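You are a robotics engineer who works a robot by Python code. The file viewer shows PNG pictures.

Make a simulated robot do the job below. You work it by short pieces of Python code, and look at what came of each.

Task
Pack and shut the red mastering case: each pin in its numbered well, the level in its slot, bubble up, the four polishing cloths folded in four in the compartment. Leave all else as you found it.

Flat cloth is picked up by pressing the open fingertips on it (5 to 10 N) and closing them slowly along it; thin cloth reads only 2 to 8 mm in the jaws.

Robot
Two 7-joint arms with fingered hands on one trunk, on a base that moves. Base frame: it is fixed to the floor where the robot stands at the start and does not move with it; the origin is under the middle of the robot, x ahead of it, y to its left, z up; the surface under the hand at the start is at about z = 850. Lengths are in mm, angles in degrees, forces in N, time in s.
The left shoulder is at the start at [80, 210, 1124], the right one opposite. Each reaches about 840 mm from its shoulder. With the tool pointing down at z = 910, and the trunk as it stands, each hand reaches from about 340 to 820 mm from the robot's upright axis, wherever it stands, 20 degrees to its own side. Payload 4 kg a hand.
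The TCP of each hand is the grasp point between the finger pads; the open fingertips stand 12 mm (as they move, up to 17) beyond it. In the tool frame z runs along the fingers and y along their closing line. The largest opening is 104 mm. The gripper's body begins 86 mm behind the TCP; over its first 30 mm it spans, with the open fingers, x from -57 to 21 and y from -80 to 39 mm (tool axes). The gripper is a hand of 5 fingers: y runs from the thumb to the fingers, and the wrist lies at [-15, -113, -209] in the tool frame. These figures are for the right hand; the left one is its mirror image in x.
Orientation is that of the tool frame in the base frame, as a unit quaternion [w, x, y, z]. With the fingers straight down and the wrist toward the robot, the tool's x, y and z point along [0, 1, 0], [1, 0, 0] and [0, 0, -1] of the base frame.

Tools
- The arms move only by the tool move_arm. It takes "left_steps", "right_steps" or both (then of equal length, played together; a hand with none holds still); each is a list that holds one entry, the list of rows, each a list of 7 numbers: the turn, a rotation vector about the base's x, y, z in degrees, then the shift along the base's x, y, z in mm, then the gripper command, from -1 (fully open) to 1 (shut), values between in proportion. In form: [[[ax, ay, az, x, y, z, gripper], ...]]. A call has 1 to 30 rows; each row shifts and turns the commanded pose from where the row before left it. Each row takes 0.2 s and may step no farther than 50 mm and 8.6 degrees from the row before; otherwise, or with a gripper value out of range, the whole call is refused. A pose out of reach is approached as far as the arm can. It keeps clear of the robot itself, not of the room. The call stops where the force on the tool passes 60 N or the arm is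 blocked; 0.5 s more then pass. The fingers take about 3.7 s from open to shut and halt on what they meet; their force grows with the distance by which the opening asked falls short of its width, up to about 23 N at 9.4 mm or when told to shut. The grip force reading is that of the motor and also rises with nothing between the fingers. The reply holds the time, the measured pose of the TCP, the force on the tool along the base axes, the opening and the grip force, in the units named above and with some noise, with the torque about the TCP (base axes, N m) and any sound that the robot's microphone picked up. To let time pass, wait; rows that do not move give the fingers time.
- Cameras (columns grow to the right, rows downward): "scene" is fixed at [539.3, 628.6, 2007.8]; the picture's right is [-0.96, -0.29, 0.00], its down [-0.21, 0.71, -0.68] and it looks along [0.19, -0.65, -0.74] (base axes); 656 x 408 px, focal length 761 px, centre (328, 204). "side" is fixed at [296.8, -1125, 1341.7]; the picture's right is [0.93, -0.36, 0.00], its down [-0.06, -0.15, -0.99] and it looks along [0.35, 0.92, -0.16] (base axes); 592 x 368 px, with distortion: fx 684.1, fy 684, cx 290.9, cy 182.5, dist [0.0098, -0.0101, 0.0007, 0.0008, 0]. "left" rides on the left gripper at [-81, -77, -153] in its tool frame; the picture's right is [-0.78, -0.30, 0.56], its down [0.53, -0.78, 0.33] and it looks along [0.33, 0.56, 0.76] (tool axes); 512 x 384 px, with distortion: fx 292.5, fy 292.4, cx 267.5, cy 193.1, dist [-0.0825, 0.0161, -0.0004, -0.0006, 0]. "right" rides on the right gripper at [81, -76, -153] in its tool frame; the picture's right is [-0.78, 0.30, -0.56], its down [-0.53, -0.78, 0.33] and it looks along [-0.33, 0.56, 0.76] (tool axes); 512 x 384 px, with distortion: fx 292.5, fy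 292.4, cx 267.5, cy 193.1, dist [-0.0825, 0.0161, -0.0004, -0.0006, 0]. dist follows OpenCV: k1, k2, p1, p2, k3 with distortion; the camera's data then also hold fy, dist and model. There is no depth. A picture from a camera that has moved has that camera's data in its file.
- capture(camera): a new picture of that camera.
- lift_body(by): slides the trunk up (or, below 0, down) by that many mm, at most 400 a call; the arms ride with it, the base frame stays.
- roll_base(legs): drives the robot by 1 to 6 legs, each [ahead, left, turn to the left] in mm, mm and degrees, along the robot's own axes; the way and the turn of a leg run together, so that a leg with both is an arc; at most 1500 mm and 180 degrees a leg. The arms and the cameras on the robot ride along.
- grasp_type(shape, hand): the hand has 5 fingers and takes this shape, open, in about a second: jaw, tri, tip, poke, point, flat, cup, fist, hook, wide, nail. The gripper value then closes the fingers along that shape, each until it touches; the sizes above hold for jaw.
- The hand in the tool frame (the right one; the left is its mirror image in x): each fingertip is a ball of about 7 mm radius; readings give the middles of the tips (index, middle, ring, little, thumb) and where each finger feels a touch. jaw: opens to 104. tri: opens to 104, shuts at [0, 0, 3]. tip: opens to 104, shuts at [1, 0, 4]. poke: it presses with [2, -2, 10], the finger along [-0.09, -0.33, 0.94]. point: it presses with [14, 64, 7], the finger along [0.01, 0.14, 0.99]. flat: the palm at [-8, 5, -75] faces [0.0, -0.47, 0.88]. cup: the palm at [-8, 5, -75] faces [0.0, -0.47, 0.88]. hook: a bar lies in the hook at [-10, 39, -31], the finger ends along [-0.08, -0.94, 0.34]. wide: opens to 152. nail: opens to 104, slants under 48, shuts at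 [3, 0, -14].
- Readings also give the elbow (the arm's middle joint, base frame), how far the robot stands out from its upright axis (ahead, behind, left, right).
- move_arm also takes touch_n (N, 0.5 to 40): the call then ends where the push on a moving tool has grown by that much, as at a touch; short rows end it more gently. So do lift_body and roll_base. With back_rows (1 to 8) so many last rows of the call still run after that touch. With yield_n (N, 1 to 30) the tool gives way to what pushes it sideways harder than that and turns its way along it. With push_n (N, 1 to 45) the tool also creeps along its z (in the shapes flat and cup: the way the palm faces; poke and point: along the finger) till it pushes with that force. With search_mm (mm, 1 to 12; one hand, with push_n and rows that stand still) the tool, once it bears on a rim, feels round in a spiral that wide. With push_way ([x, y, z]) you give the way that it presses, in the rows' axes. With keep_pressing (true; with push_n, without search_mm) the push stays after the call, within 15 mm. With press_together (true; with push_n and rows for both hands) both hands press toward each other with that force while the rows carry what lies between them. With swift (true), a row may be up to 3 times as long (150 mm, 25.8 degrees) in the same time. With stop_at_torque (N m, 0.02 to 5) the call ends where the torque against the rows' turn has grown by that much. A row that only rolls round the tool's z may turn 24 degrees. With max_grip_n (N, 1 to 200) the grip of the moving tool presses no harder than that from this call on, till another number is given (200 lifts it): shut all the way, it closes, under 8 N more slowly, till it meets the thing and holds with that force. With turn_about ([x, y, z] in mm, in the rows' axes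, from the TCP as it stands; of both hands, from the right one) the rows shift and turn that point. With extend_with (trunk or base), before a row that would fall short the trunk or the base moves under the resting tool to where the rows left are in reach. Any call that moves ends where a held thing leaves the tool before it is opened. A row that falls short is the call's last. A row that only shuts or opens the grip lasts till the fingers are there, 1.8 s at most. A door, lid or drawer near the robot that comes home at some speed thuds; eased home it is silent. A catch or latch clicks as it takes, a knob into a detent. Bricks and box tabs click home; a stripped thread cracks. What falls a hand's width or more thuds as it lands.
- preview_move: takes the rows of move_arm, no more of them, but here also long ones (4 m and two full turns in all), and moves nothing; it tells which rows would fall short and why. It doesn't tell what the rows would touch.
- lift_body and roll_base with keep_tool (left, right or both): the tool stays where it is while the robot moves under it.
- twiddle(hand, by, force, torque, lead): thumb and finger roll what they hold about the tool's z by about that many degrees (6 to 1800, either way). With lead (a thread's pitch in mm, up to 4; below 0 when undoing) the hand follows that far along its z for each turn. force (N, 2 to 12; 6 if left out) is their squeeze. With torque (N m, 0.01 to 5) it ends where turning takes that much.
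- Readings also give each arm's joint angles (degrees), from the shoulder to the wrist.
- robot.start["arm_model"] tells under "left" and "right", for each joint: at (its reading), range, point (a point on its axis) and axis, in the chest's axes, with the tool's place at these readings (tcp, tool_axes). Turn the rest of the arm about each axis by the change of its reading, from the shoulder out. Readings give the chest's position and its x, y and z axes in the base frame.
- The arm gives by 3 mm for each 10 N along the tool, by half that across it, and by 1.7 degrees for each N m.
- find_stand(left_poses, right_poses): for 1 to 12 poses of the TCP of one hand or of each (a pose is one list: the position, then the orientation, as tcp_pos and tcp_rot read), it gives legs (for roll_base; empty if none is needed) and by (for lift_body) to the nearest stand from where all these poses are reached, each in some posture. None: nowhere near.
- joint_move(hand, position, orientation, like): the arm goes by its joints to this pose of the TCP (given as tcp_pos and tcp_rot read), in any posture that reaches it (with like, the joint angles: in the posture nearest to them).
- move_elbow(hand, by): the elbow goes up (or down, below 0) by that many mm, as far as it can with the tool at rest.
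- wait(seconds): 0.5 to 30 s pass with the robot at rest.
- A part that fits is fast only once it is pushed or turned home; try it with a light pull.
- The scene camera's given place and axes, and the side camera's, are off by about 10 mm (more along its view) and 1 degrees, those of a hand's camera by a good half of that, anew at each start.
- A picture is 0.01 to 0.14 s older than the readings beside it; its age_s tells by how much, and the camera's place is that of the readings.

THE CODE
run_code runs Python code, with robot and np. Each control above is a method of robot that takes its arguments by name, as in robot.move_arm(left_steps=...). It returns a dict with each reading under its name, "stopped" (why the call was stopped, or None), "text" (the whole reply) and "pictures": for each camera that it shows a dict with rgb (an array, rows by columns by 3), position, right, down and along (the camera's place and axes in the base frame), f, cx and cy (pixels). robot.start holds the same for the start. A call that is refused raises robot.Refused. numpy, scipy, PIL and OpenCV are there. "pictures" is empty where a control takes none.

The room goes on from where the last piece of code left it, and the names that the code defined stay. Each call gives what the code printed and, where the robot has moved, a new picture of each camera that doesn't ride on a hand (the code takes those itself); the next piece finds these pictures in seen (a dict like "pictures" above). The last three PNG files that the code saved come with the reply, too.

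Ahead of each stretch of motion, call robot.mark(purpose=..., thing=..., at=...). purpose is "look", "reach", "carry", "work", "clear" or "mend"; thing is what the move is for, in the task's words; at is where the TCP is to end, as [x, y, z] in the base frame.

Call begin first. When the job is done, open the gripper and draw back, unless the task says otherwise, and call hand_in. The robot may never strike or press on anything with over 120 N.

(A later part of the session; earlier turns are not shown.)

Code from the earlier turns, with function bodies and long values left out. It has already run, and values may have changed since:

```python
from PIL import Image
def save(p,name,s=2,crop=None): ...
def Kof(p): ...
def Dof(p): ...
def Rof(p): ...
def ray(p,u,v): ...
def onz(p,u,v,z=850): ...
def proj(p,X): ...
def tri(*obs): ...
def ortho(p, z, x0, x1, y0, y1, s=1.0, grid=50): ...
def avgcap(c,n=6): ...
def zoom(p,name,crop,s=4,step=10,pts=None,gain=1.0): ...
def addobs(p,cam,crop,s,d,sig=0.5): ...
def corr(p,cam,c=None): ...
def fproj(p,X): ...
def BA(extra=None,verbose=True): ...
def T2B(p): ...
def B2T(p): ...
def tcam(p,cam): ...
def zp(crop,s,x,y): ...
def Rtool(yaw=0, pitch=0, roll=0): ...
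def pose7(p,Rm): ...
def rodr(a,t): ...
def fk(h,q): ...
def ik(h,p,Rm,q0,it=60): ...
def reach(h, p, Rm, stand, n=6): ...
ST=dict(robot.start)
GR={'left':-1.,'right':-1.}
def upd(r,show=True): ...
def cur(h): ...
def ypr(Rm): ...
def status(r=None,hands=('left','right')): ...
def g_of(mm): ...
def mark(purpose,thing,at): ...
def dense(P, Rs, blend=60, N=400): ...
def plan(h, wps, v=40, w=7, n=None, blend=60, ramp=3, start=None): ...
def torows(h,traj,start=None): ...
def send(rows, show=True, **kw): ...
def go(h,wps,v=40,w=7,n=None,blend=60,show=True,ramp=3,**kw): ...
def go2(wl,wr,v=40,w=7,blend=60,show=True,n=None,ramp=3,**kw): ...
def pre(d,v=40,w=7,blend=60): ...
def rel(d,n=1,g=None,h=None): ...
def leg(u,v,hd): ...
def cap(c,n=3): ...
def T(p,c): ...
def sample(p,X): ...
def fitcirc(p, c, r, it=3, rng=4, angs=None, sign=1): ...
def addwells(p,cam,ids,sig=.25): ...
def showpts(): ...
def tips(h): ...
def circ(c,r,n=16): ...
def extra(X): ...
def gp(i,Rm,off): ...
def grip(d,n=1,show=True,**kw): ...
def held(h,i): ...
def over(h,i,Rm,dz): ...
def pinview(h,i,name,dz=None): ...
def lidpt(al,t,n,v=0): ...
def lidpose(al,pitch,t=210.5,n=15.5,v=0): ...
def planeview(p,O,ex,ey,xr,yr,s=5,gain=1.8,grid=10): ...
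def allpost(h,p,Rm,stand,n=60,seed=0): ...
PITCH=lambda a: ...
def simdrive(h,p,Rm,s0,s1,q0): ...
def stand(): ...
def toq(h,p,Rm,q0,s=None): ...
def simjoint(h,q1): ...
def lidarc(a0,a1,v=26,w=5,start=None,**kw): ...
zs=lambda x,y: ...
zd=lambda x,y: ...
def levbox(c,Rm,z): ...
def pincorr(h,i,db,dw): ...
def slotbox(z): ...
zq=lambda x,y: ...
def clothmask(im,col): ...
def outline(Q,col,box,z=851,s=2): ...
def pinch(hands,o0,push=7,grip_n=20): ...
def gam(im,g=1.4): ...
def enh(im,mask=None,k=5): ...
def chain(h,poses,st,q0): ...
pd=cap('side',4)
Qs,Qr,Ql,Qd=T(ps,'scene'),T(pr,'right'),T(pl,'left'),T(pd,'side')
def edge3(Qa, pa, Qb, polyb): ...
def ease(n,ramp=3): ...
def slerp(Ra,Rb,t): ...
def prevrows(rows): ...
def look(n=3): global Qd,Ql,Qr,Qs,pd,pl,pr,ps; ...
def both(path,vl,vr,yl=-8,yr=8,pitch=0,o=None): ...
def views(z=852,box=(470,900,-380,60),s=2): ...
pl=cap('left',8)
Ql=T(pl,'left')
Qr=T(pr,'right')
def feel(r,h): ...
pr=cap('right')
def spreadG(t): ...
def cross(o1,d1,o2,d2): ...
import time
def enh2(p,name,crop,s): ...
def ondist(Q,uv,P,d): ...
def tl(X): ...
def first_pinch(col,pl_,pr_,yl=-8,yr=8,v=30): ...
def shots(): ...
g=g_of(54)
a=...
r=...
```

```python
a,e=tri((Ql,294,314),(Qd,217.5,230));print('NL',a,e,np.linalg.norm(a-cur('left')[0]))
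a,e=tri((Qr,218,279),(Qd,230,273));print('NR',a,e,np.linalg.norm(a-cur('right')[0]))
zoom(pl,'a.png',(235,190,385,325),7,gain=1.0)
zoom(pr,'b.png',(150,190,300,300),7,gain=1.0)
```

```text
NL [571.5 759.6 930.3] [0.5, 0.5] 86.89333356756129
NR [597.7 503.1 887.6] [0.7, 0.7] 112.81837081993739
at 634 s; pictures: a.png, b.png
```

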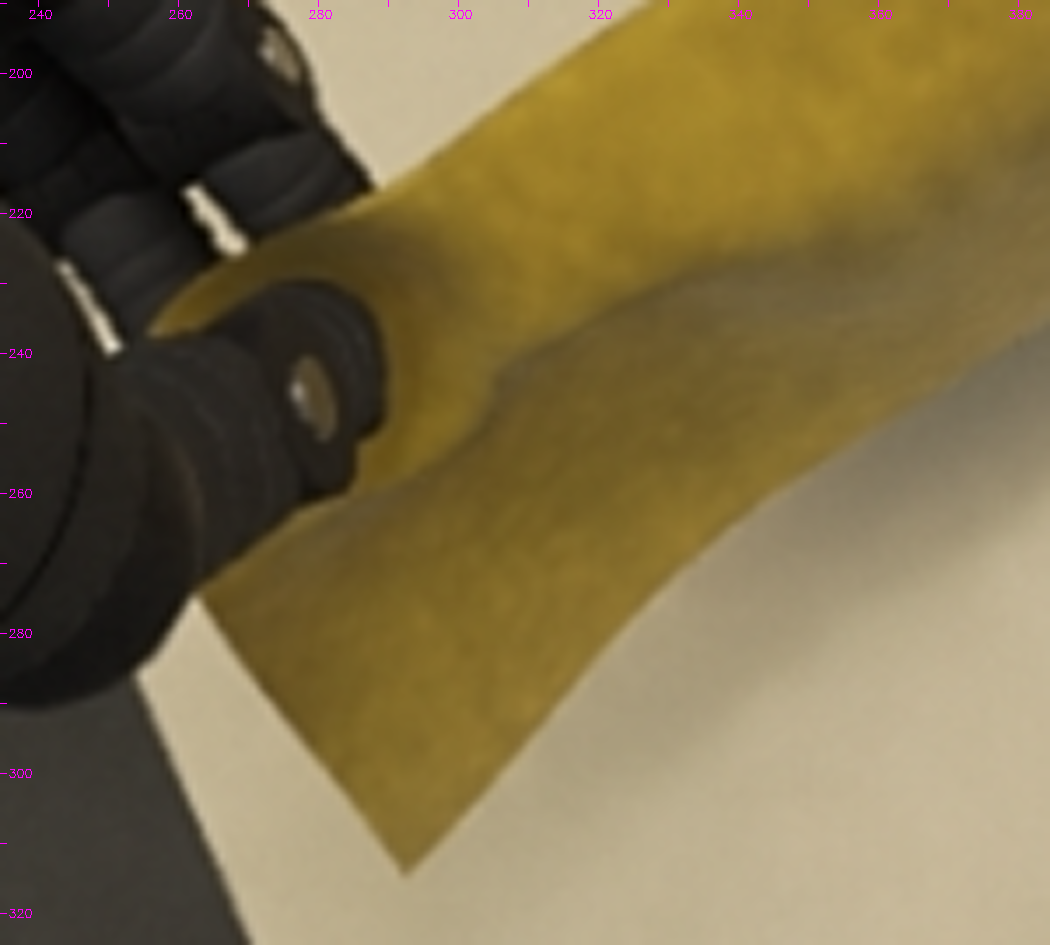

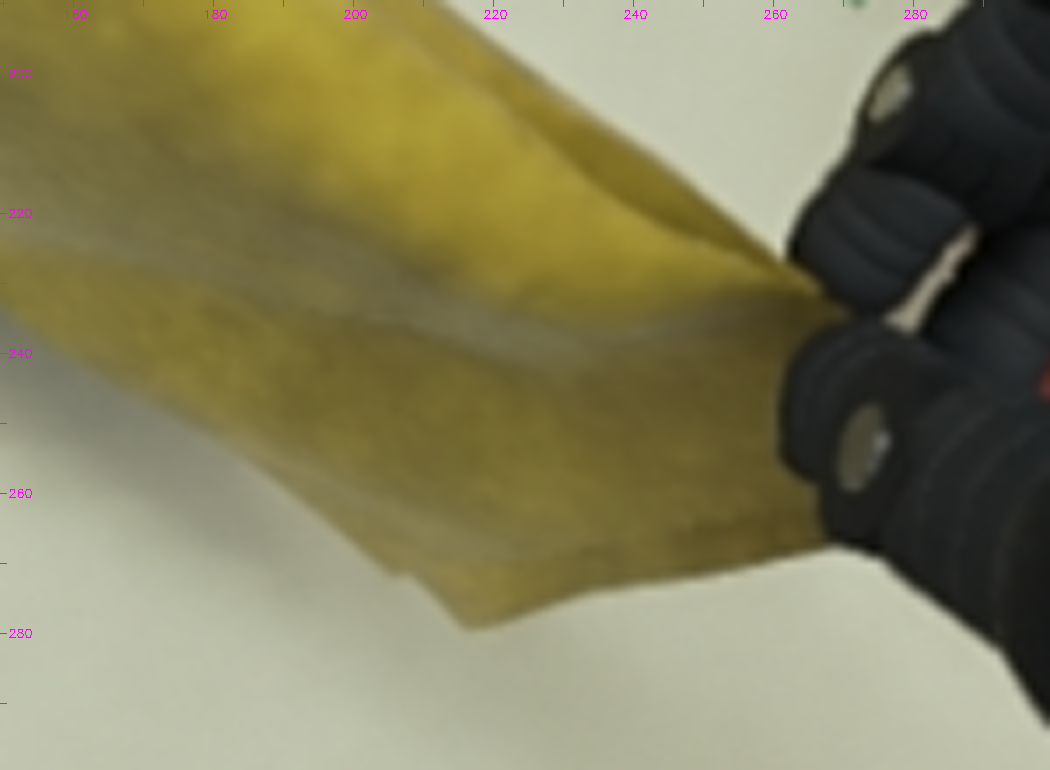

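```python
mark('work','yellow polishing cloth',(718,517,871))
wl,wr=both([(604,966),(692,893),(718,871)],716,517,yl=-8,yr=8)
r=go2(wl,wr,v=20,blend=30)
look(4);shots()
zoom(pd,'c.png',(190,225,300,305),9,gain=1.2)
```

```text
> left joints allow a turn about the tool's z of: [140.0, -160.0]
  > right joints allow a turn about the tool's z of: [110.0, -120.0]
t 637.0 base [162.4 538.4] 0.0 chest z 1231.6
  l [718.  716.  870.6] [-8.2 -0.1 -0.1] F [-0.6  0.   0.7] gap 6.7 gf 15.0 elb [ 389.  956. 1075.] q [51, 58, -91, 91, 36, -59, 39]
  r [718.4 517.3 870.9] [ 8. -0.  0.] F [1.1 0.2 1. ] gap 7.6 gf 14.9 elb [ 465.  220. 1062.] q [20, 56, -83, 82, 25, -69, 56]
at 637 s; pictures: scene, side, a.png, b.png, c.png
```

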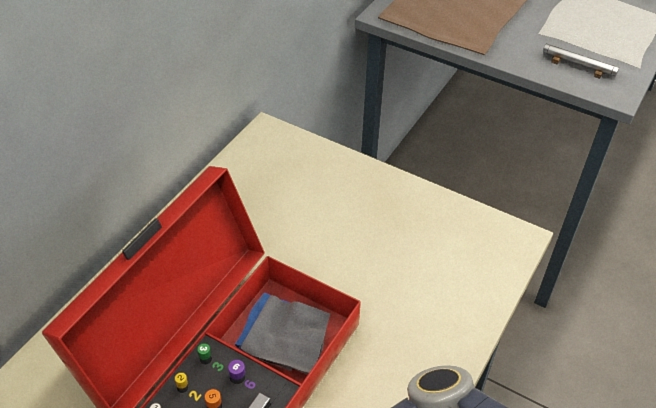

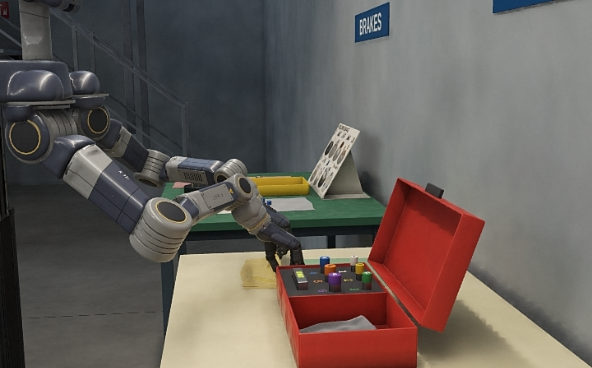

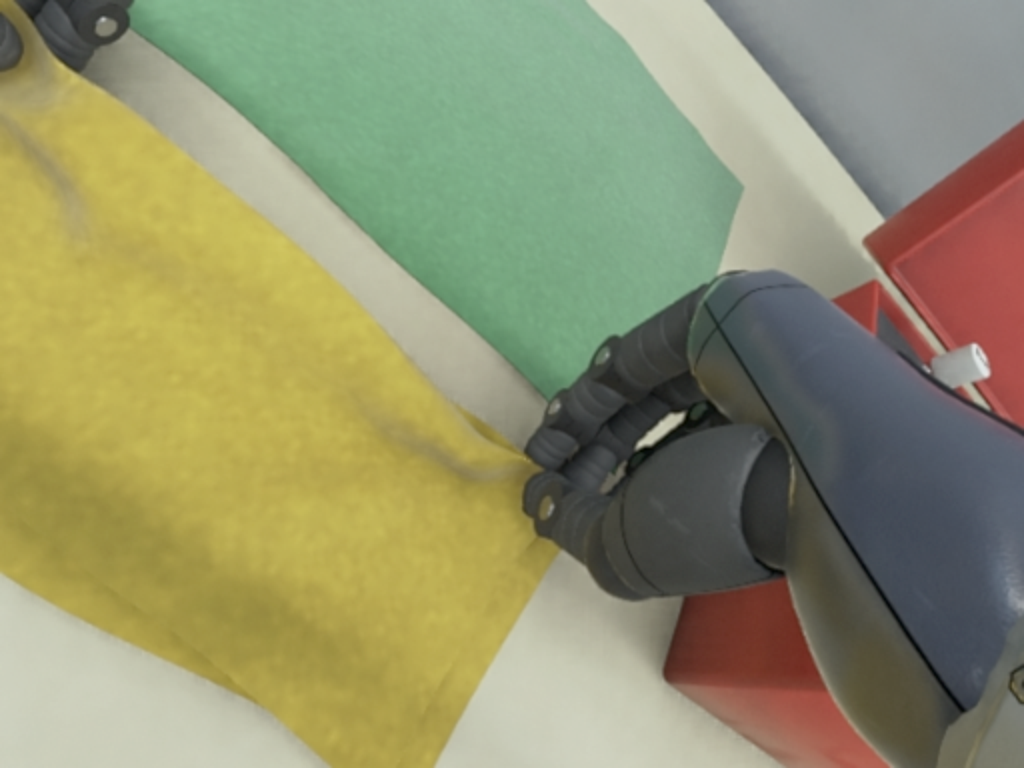

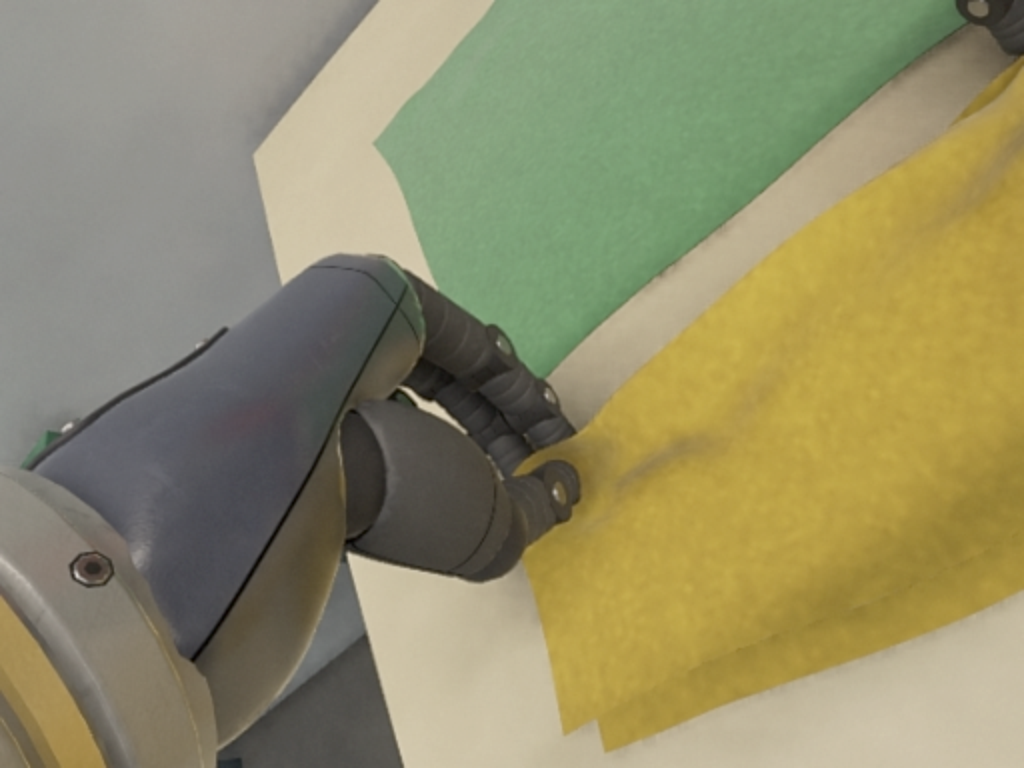

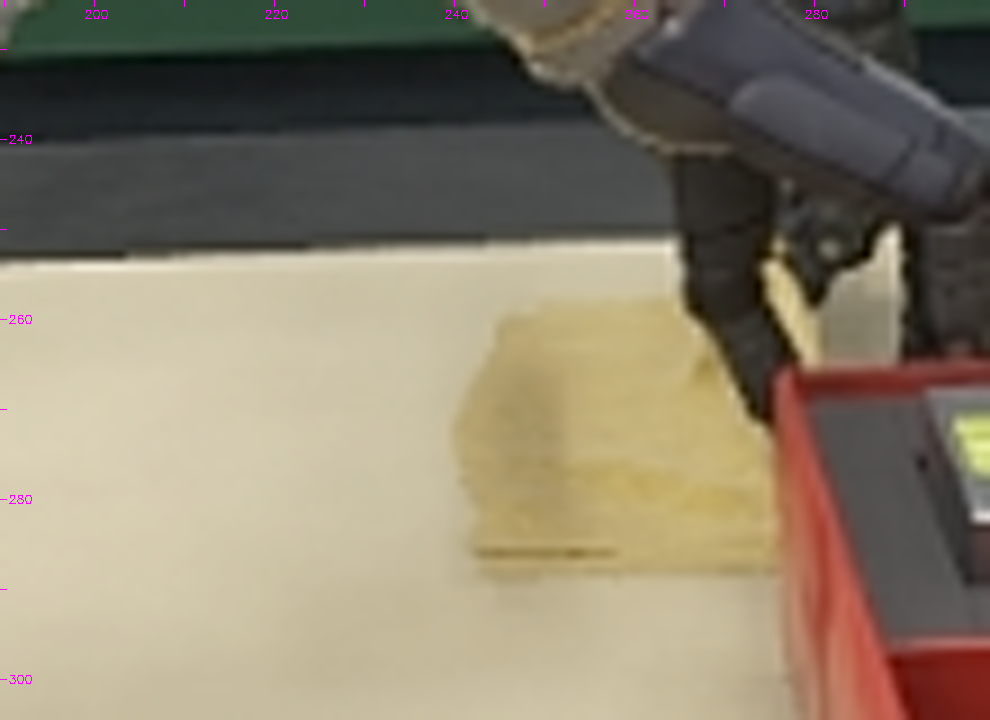

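```python
wr=[((730,517,915),None,90),((680,614,925),Rtool(88,0.6,0),None)]
wl=[((730,718,915),None,None),((645,790,985),Rtool(-8,0,-15),None)]
pre({'left':wl,'right':wr},v=26,w=7,blend=30)
mark('clear','yellow polishing cloth',(730,517,915))
r=send({h:rel((8,0,-1),4,g_of(30),h) for h in ('left','right')},show=False)
mark('reach','yellow polishing cloth',(680,614,925))
r=go2(wl,wr,v=26,w=7,blend=30)
look(6)
Image.fromarray(gam(ortho(Ql,854,560,800,460,790,3))).save('a.png');Image.fromarray(gam(ortho(Qr,854,560,800,460,790,3))).save('b.png')
Image.fromarray(gam(pl['rgb'])).resize((1024,768),Image.BICUBIC).save('c.png')
```

```text
17 rows: every row is in reach
left fingertips at the last pose, as now bent (base frame): [[831.0, 591.0, 983.0], [836.0, 607.0, 979.0], [839.0, 624.0, 978.0], [847.0, 639.0, 986.0], [820.0, 601.0, 984.0]]
right fingertips at the last pose, as now bent (base frame): [[811.0, 437.0, 921.0], [827.0, 431.0, 921.0], [842.0, 422.0, 925.0], [856.0, 419.0, 937.0], [811.0, 421.0, 925.0]]
  > left joints allow a turn about the tool's z of: [180.0, -180.0]
  > right joints allow a turn about the tool's z of: [180.0, -60.0]
t 642.7 base [162.4 538.4] 0.0 chest z 1231.0
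  l [644.7 789.8 985.5] [ -8.1   0.  -14.9] F [0.5 0.6 1.1] gap 30.6 gf 0.0 elb [ 287. 1010. 1096.] q [76, 64, -80, 106, 68, -66, 22]
  r [680.1 613.4 925. ] [88.   0.3  0.2] F [-1.4 -0.8  0.2] gap 90.2 gf 0.0 elb [ 507.  259. 1109.] q [10, 67, -74, 63, 87, -65, -44]
at 643 s; pictures: scene, side, a.png, b.png, c.png
```

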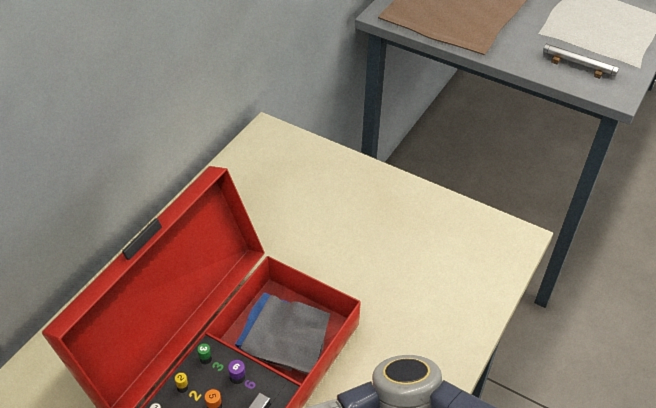

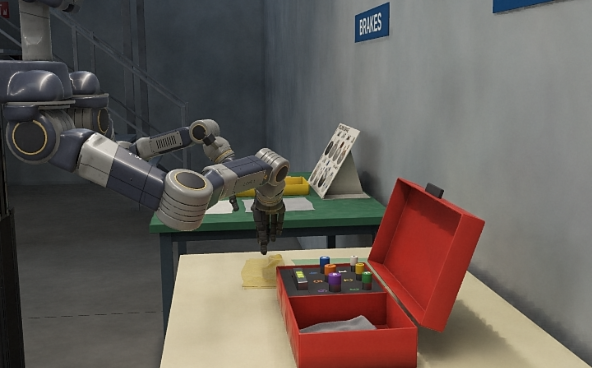

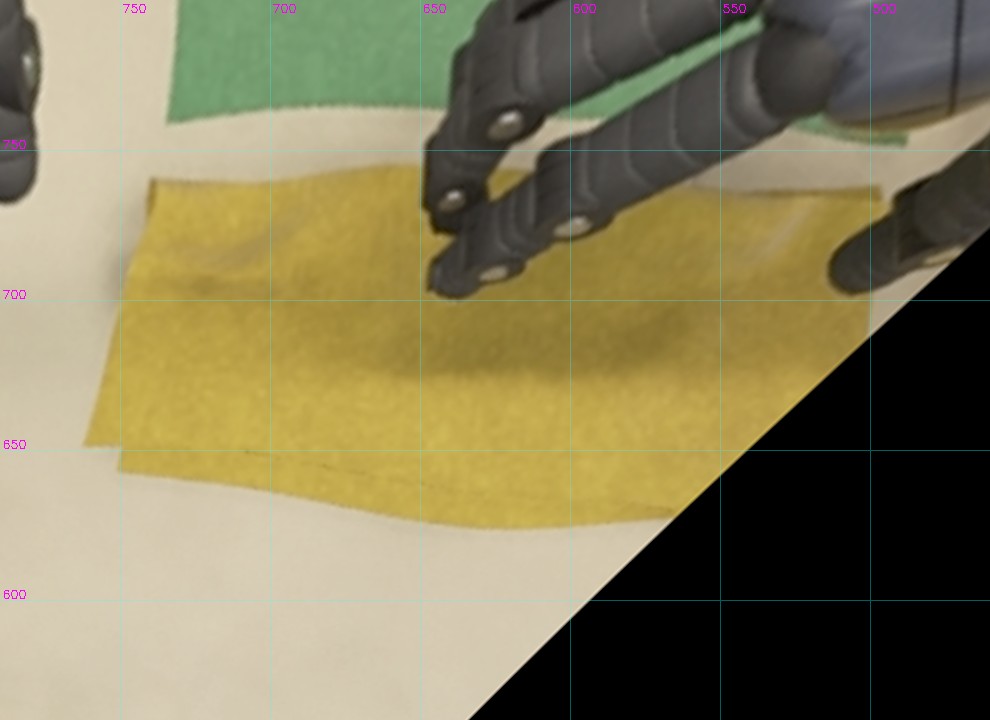

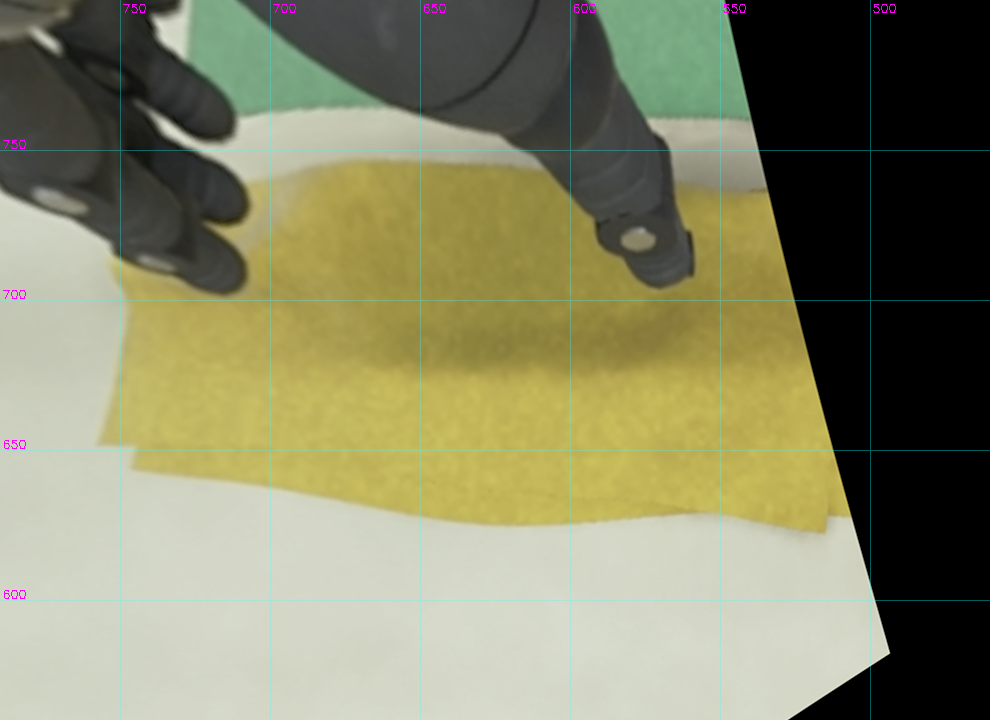

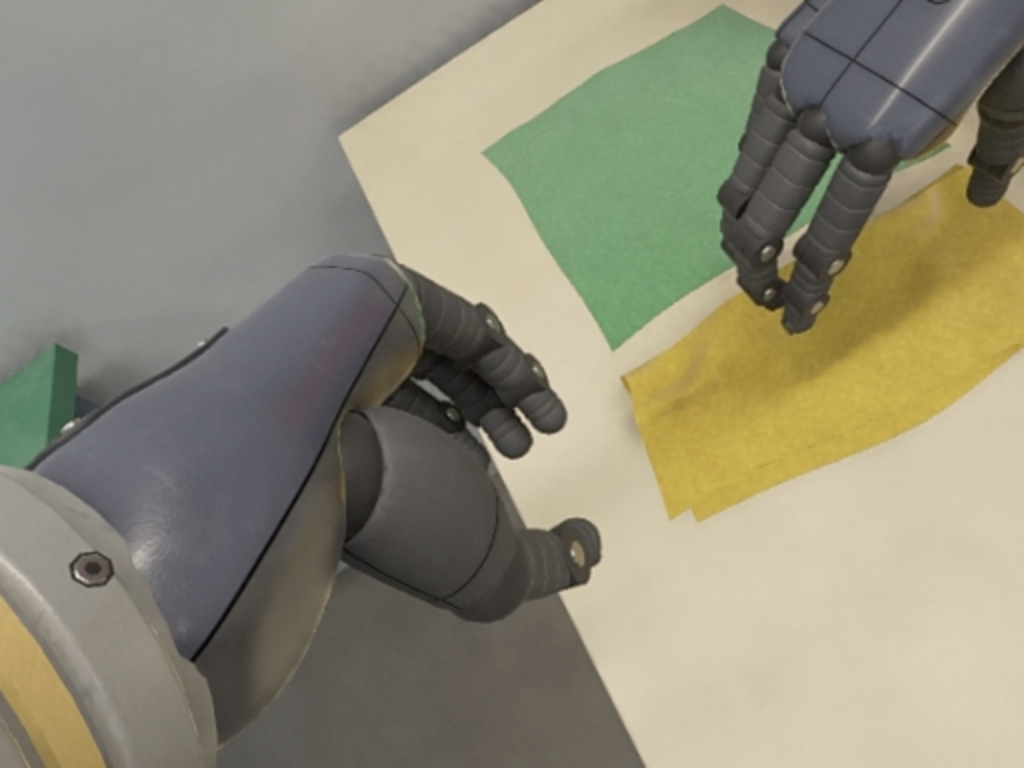

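```python
mark('reach','yellow polishing cloth',(681,625,866))
r=go('right',[((681,625,868),Rtool(85,0.5,0),None)],v=16,show=False)
mark('work','yellow polishing cloth',(681,625,863))
r=send({'right':[[0]*6+[GR['right']]]*4},push_n=8);feel(r,'right')
r=send({'right':[[0]*6+[g_of(o)] for o in np.arange(86,49,-4)]},push_n=8,max_grip_n=20);feel(r,'right')
look(4);shots()
Image.fromarray(gam(ortho(Ql,854,560,800,460,790,3))).save('c.png')
```

```text
> right joints allow a turn about the tool's z of: [160.0, -50.0]
t 645.6 base [162.4 538.4] 0.0 chest z 1230.5
  l [644.4 789.2 985.3] [ -8.1   0.  -14.9] F [ 0.1 -0.6  0.8] gap 30.6 gf 0.0 elb [ 288. 1010. 1096.] q [76, 64, -80, 106, 68, -66, 22]
  r [681.1 626.1 861.7] [84.7  0.7 -0.2] F [0.4 0.1 7.7] gap 89.9 gf 0.0 elb [ 496.  273. 1082.] q [7, 61, -76, 58, 84, -56, -45]
  tips [[5.9, 52.2, 4.5], [-11.2, 51.1, 4.1], [-28.6, 52.0, 0.5], [-42.4, 51.5, -16.0], [-0.2, -52.8, 3.5]] touch None torque(tool) [ 0.1  0.2 -0.1] mean F [0.86, -0.03, 3.34]
  > right joints allow a turn about the tool's z of: [160.0, -50.0]
t 649.9 base [162.4 538.4] 0.0 chest z 1230.4
  l [644.6 789.1 985.4] [ -8.1   0.  -14.9] F [-0.7  0.6  1.4] gap 30.6 gf 0.1 elb [ 288. 1010. 1096.] q [76, 64, -80, 106, 68, -66, 22]
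  r [681.4 626.6 861.3] [84.7  0.8 -0.2] F [0.7 3.8 6.1] gap 31.5 gf 3.0 elb [ 496.  273. 1081.] q [7, 61, -76, 58, 84, -56, -45]
  tips [[5.9, 21.0, 2.8], [-10.9, 23.7, 3.2], [-28.1, 21.7, -0.1], [-42.8, 21.9, -11.8], [0.8, -13.7, 1.0]] touch None torque(tool) [ 0.4  0.  -0. ] mean F [1.78, 1.34, 7.49]
at 650 s; pictures: scene, side, a.png, b.png, c.png
```

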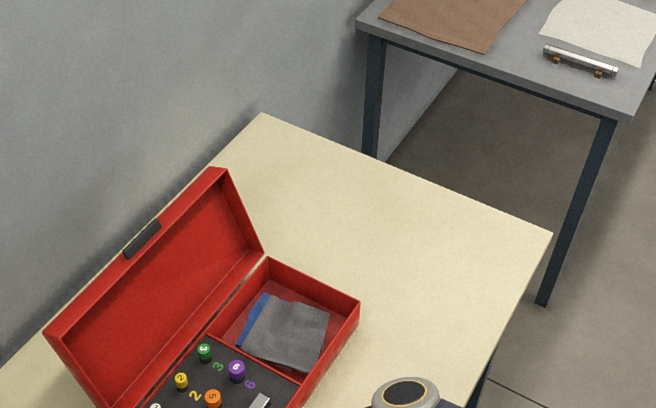

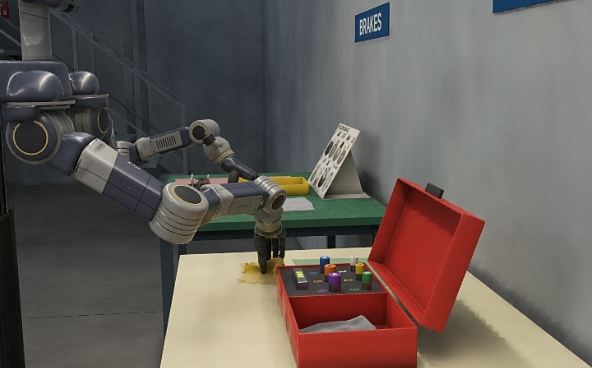

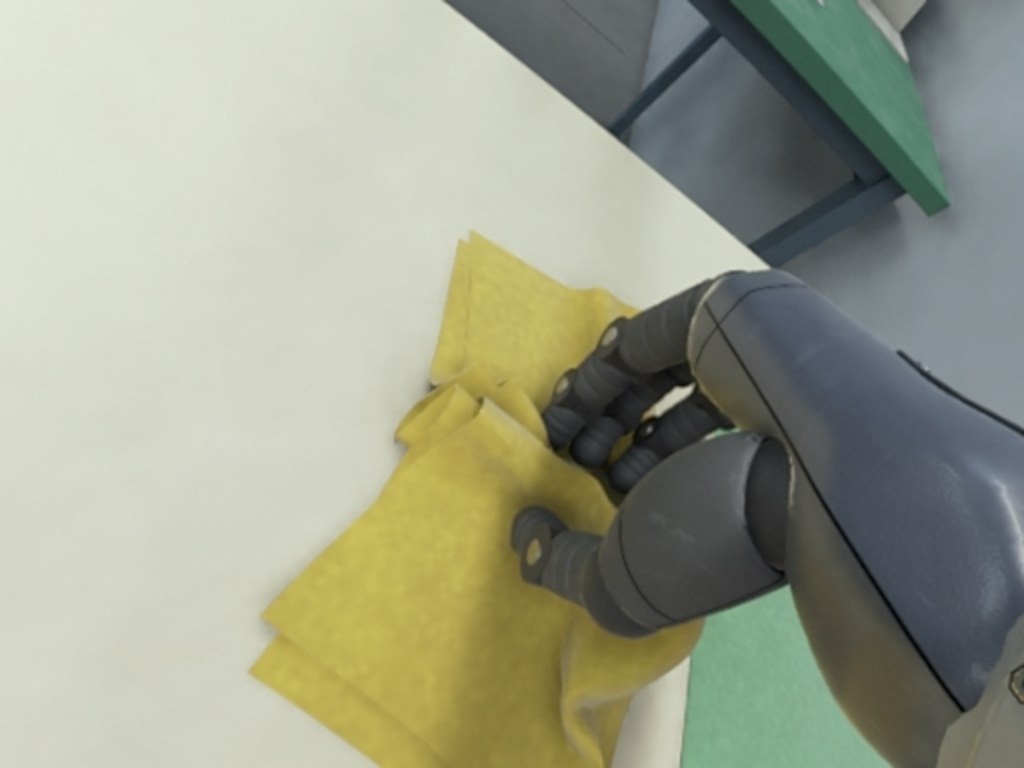

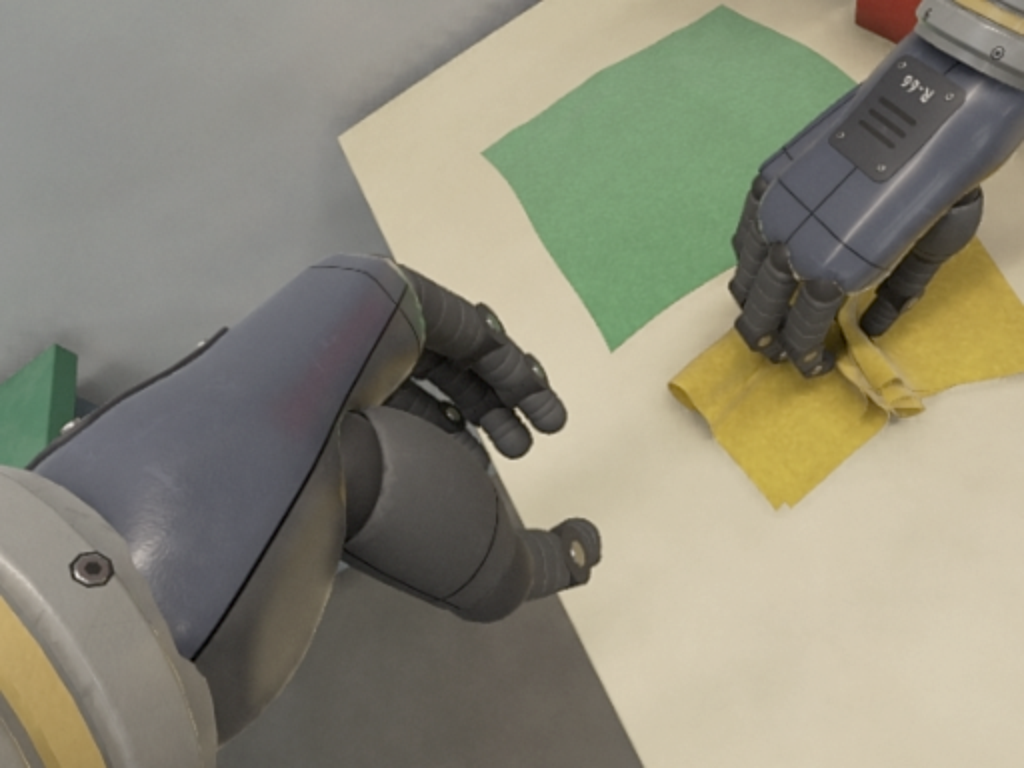

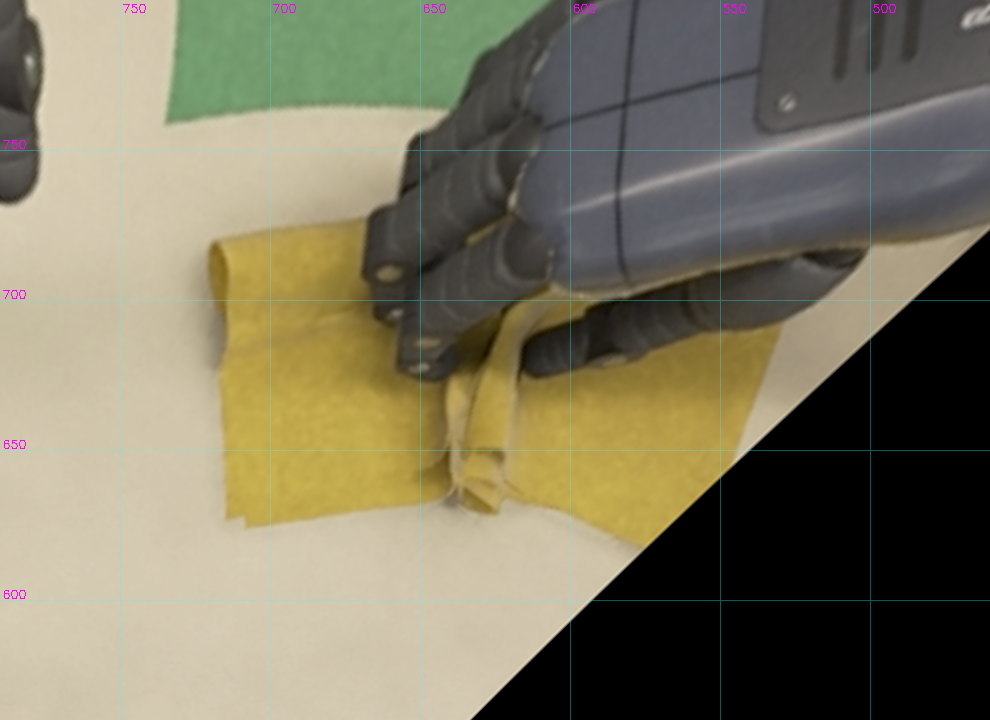

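```python
look(8)
zoom(pr,'a.png',(180,160,370,390),5,gain=0.9)
zoom(pl,'b.png',(390,120,490,230),9,gain=0.9)
zoom(pd,'c.png',(225,240,290,295),14,gain=1.0)
```

```text
at 650 s; pictures: a.png, b.png, c.png
```

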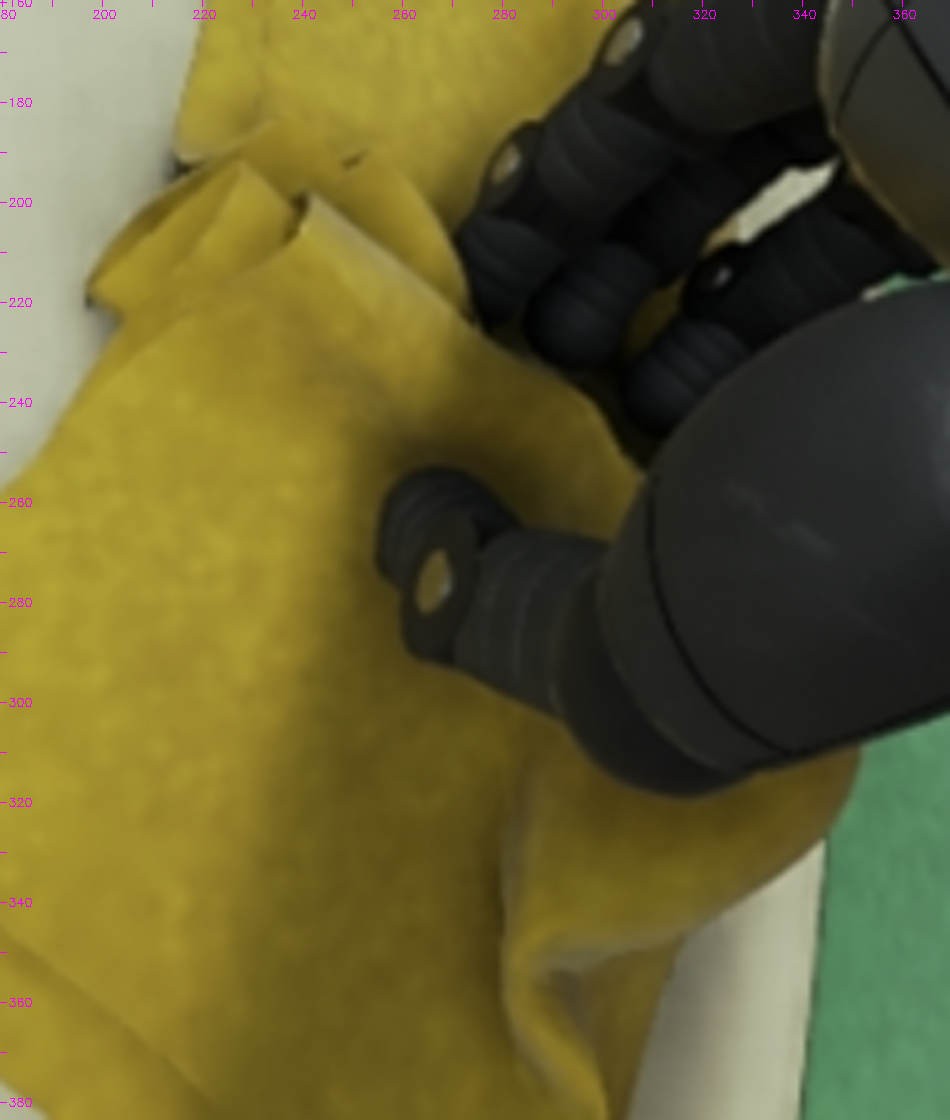

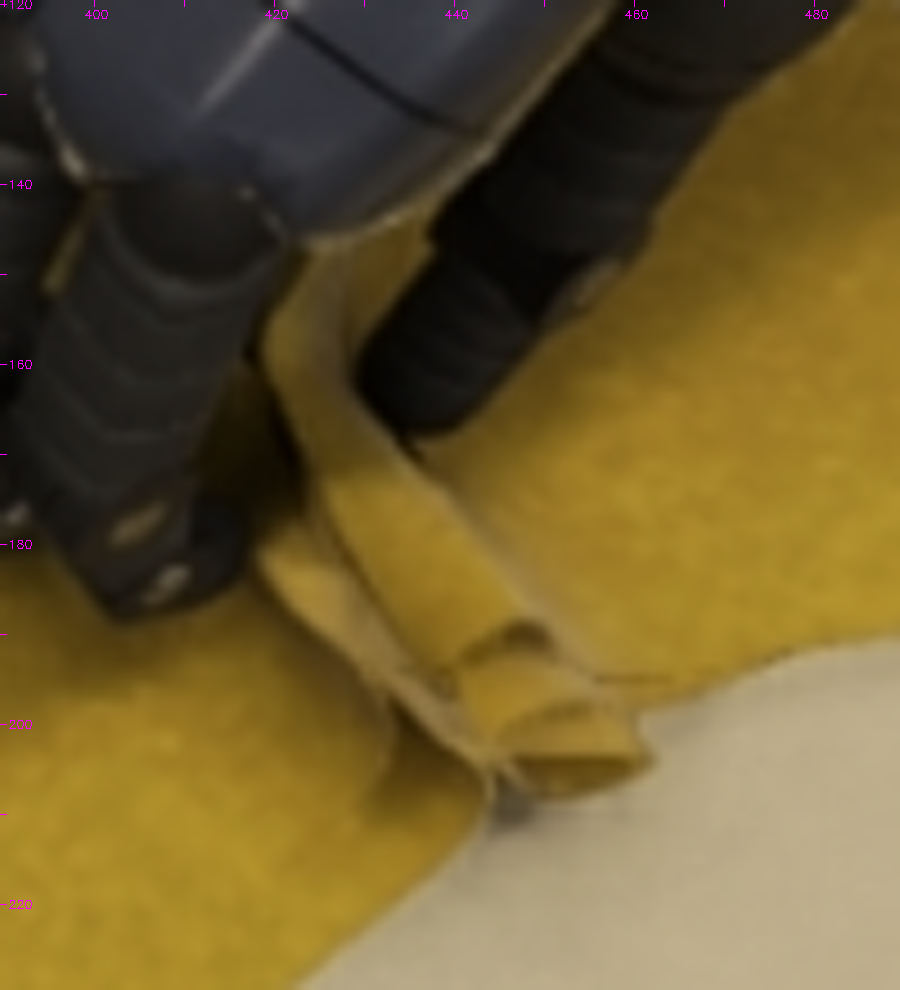

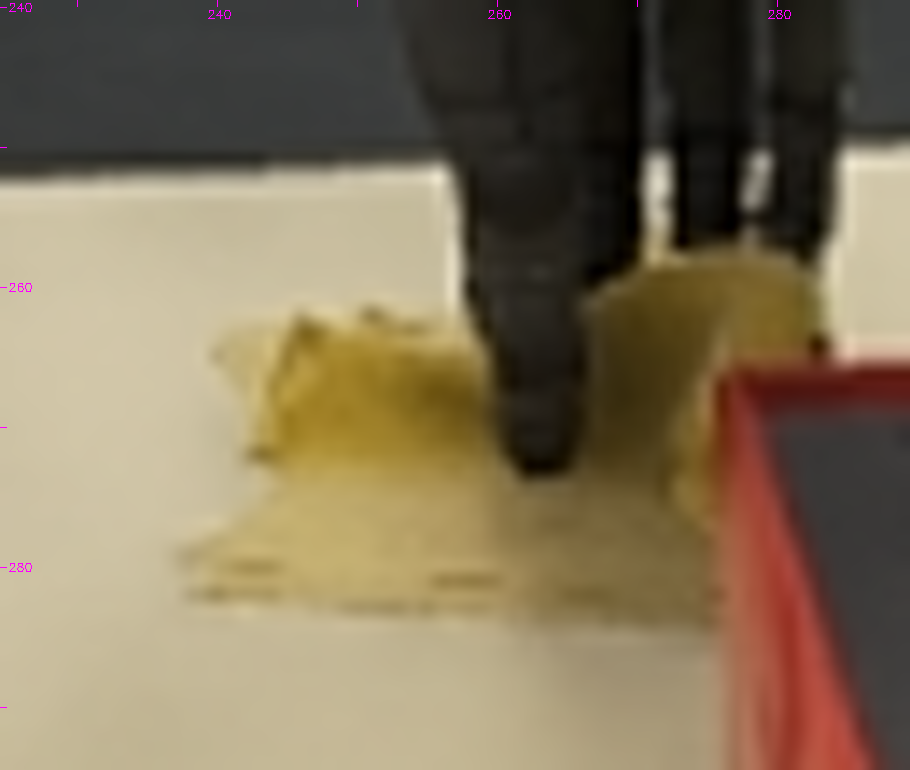

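```python
r=send({'right':[[0]*6+[g] for g in (g_of(40),g_of(32),g_of(24),g_of(16),1.,1.)]},push_n=7,max_grip_n=20);feel(r,'right')
mark('carry','yellow polishing cloth',(681,615,985))
if not r['stopped']:
    r=go('right',[((681,625,900),None,None),((678,615,985),None,None)],v=16,ramp=3)
time.sleep(1.5);look(5);shots()
zoom(pd,'c.png',(215,200,310,295),10,gain=1.0)
```

```text
> right joints allow a turn about the tool's z of: [160.0, -50.0]
t 652.9 base [162.4 538.4] 0.0 chest z 1230.4
  l [644.5 789.1 985.4] [ -8.1   0.  -14.9] F [-0.6  0.7  1.4] gap 30.6 gf 0.1 elb [ 288. 1010. 1096.] q [76, 64, -80, 106, 68, -66, 22]
  r [681.3 626.5 861.3] [84.8  0.8 -0.1] F [0.6 2.4 9.1] gap 12.2 gf 20.1 elb [ 496.  273. 1081.] q [7, 61, -76, 58, 84, -57, -45]
  tips [[5.1, 11.6, 3.3], [-11.1, 11.9, 3.6], [-27.8, 9.9, 0.7], [-42.3, 11.1, -12.3], [0.7, -3.3, -0.3]] touch None torque(tool) [ 0.2  0.1 -0. ] mean F [1.2, 2.48, 7.09]
  > right joints allow a turn about the tool's z of: [180.0, -70.0]
t 655.5 base [162.4 538.4] 0.0 chest z 1229.7
  l [645.  789.2 985.1] [ -8.1   0.  -14.9] F [-0.3  0.7  1.3] gap 30.6 gf 0.0 elb [ 288. 1010. 1096.] q [76, 64, -80, 107, 68, -66, 22]
  r [677.8 614.3 982. ] [84.8  0.8 -0.1] F [ 1.6 -0.4 -1.2] gap 6.2 gf 19.6 elb [ 514.  252. 1130.] q [11, 72, -71, 69, 86, -68, -34]
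at 658 s; pictures: scene, side, a.png, b.png, c.png
```

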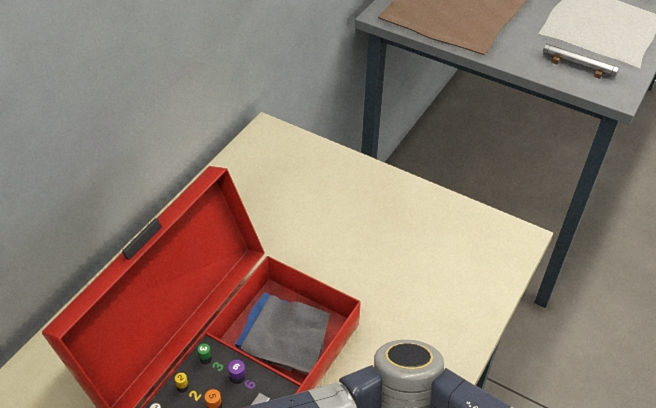

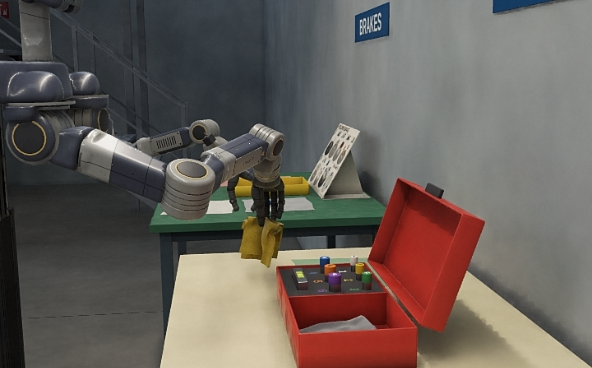

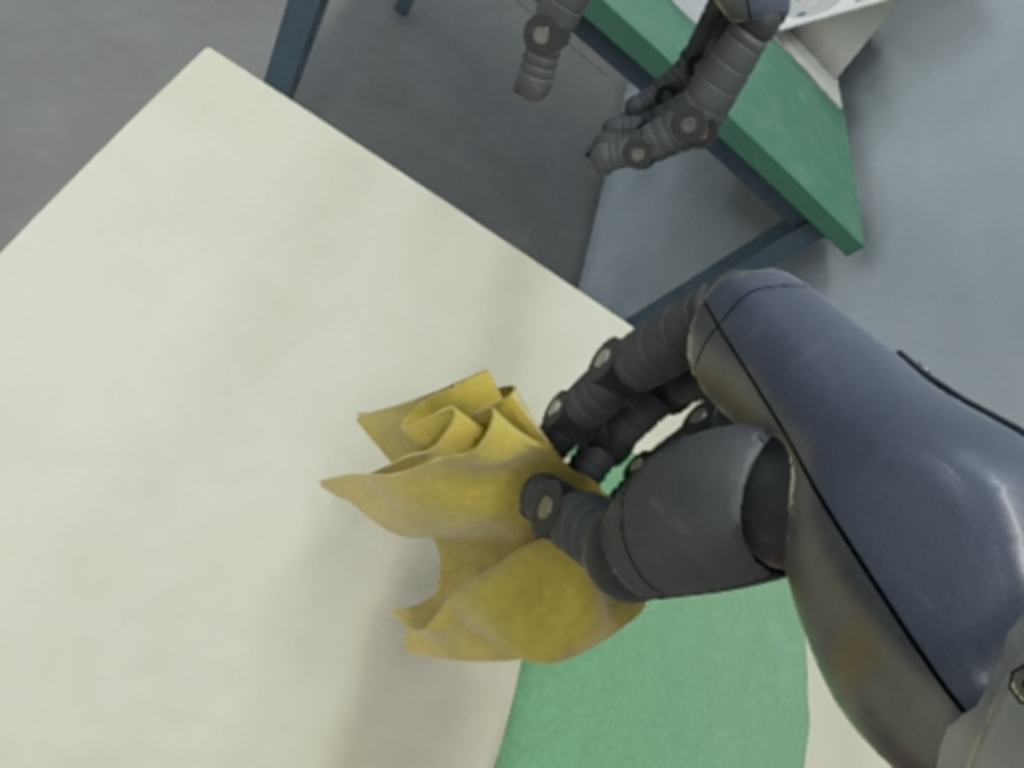

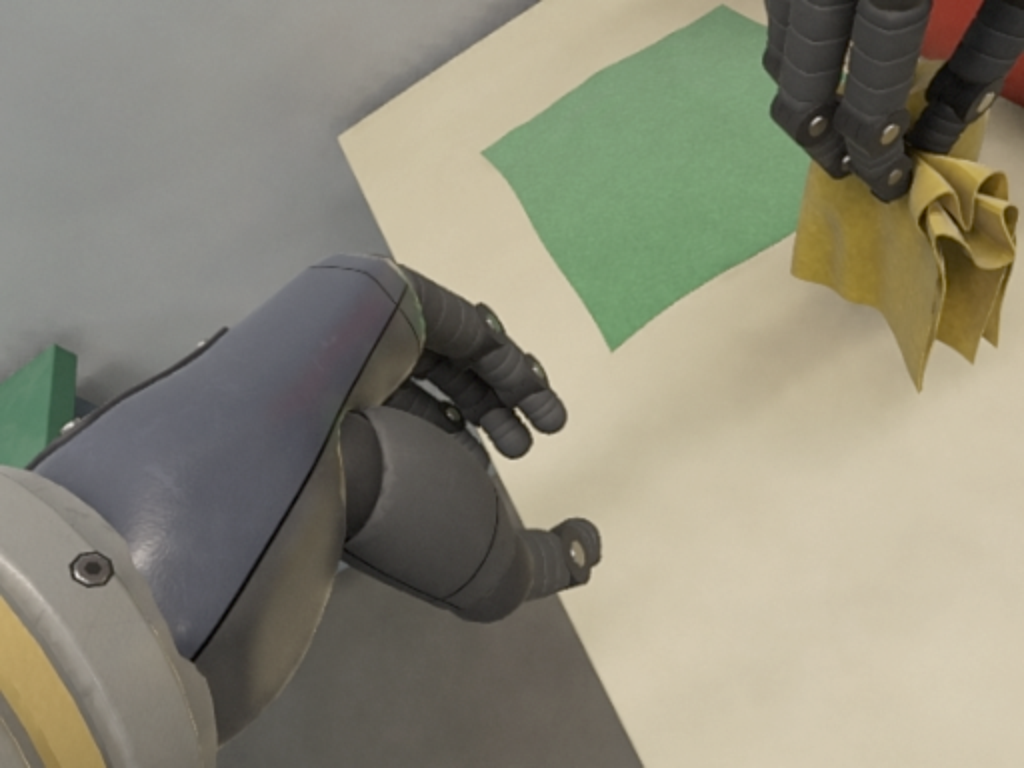

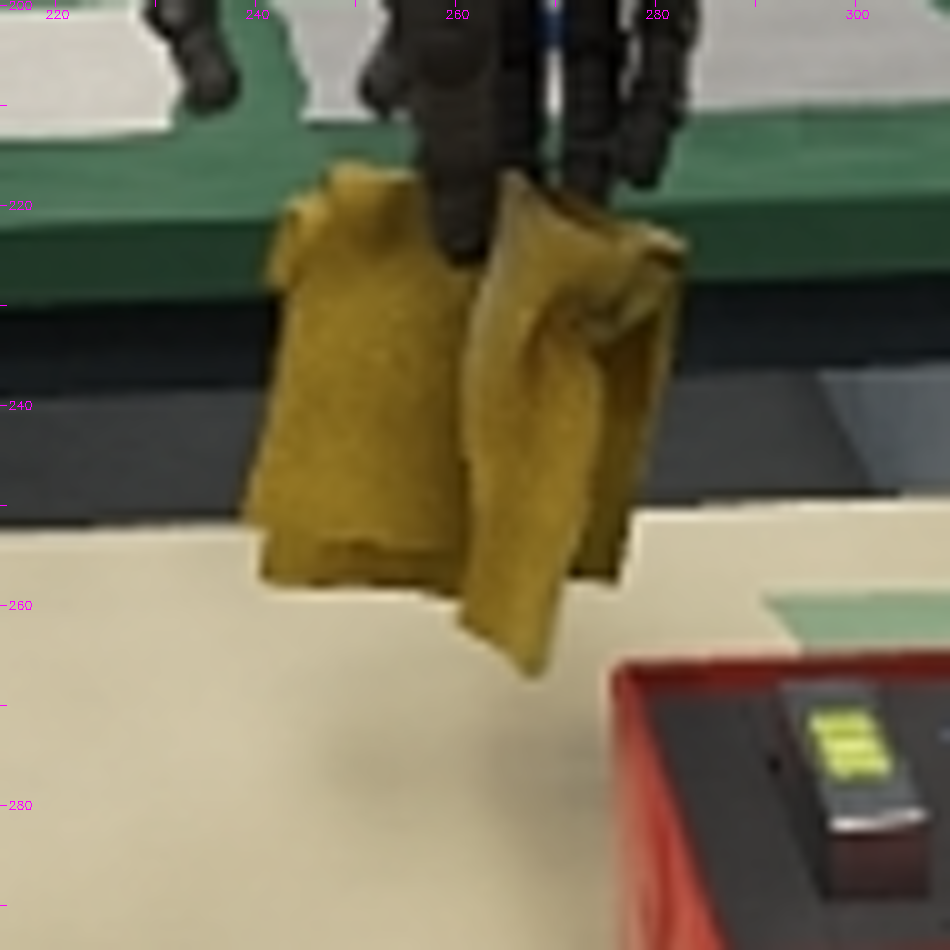

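```python
look(8)
zoom(pl,'a.png',(385,20,512,205),6,gain=1.0)
zoom(pr,'b.png',(150,175,330,340),6,gain=1.0)
```

```text
at 658 s; pictures: a.png, b.png
```

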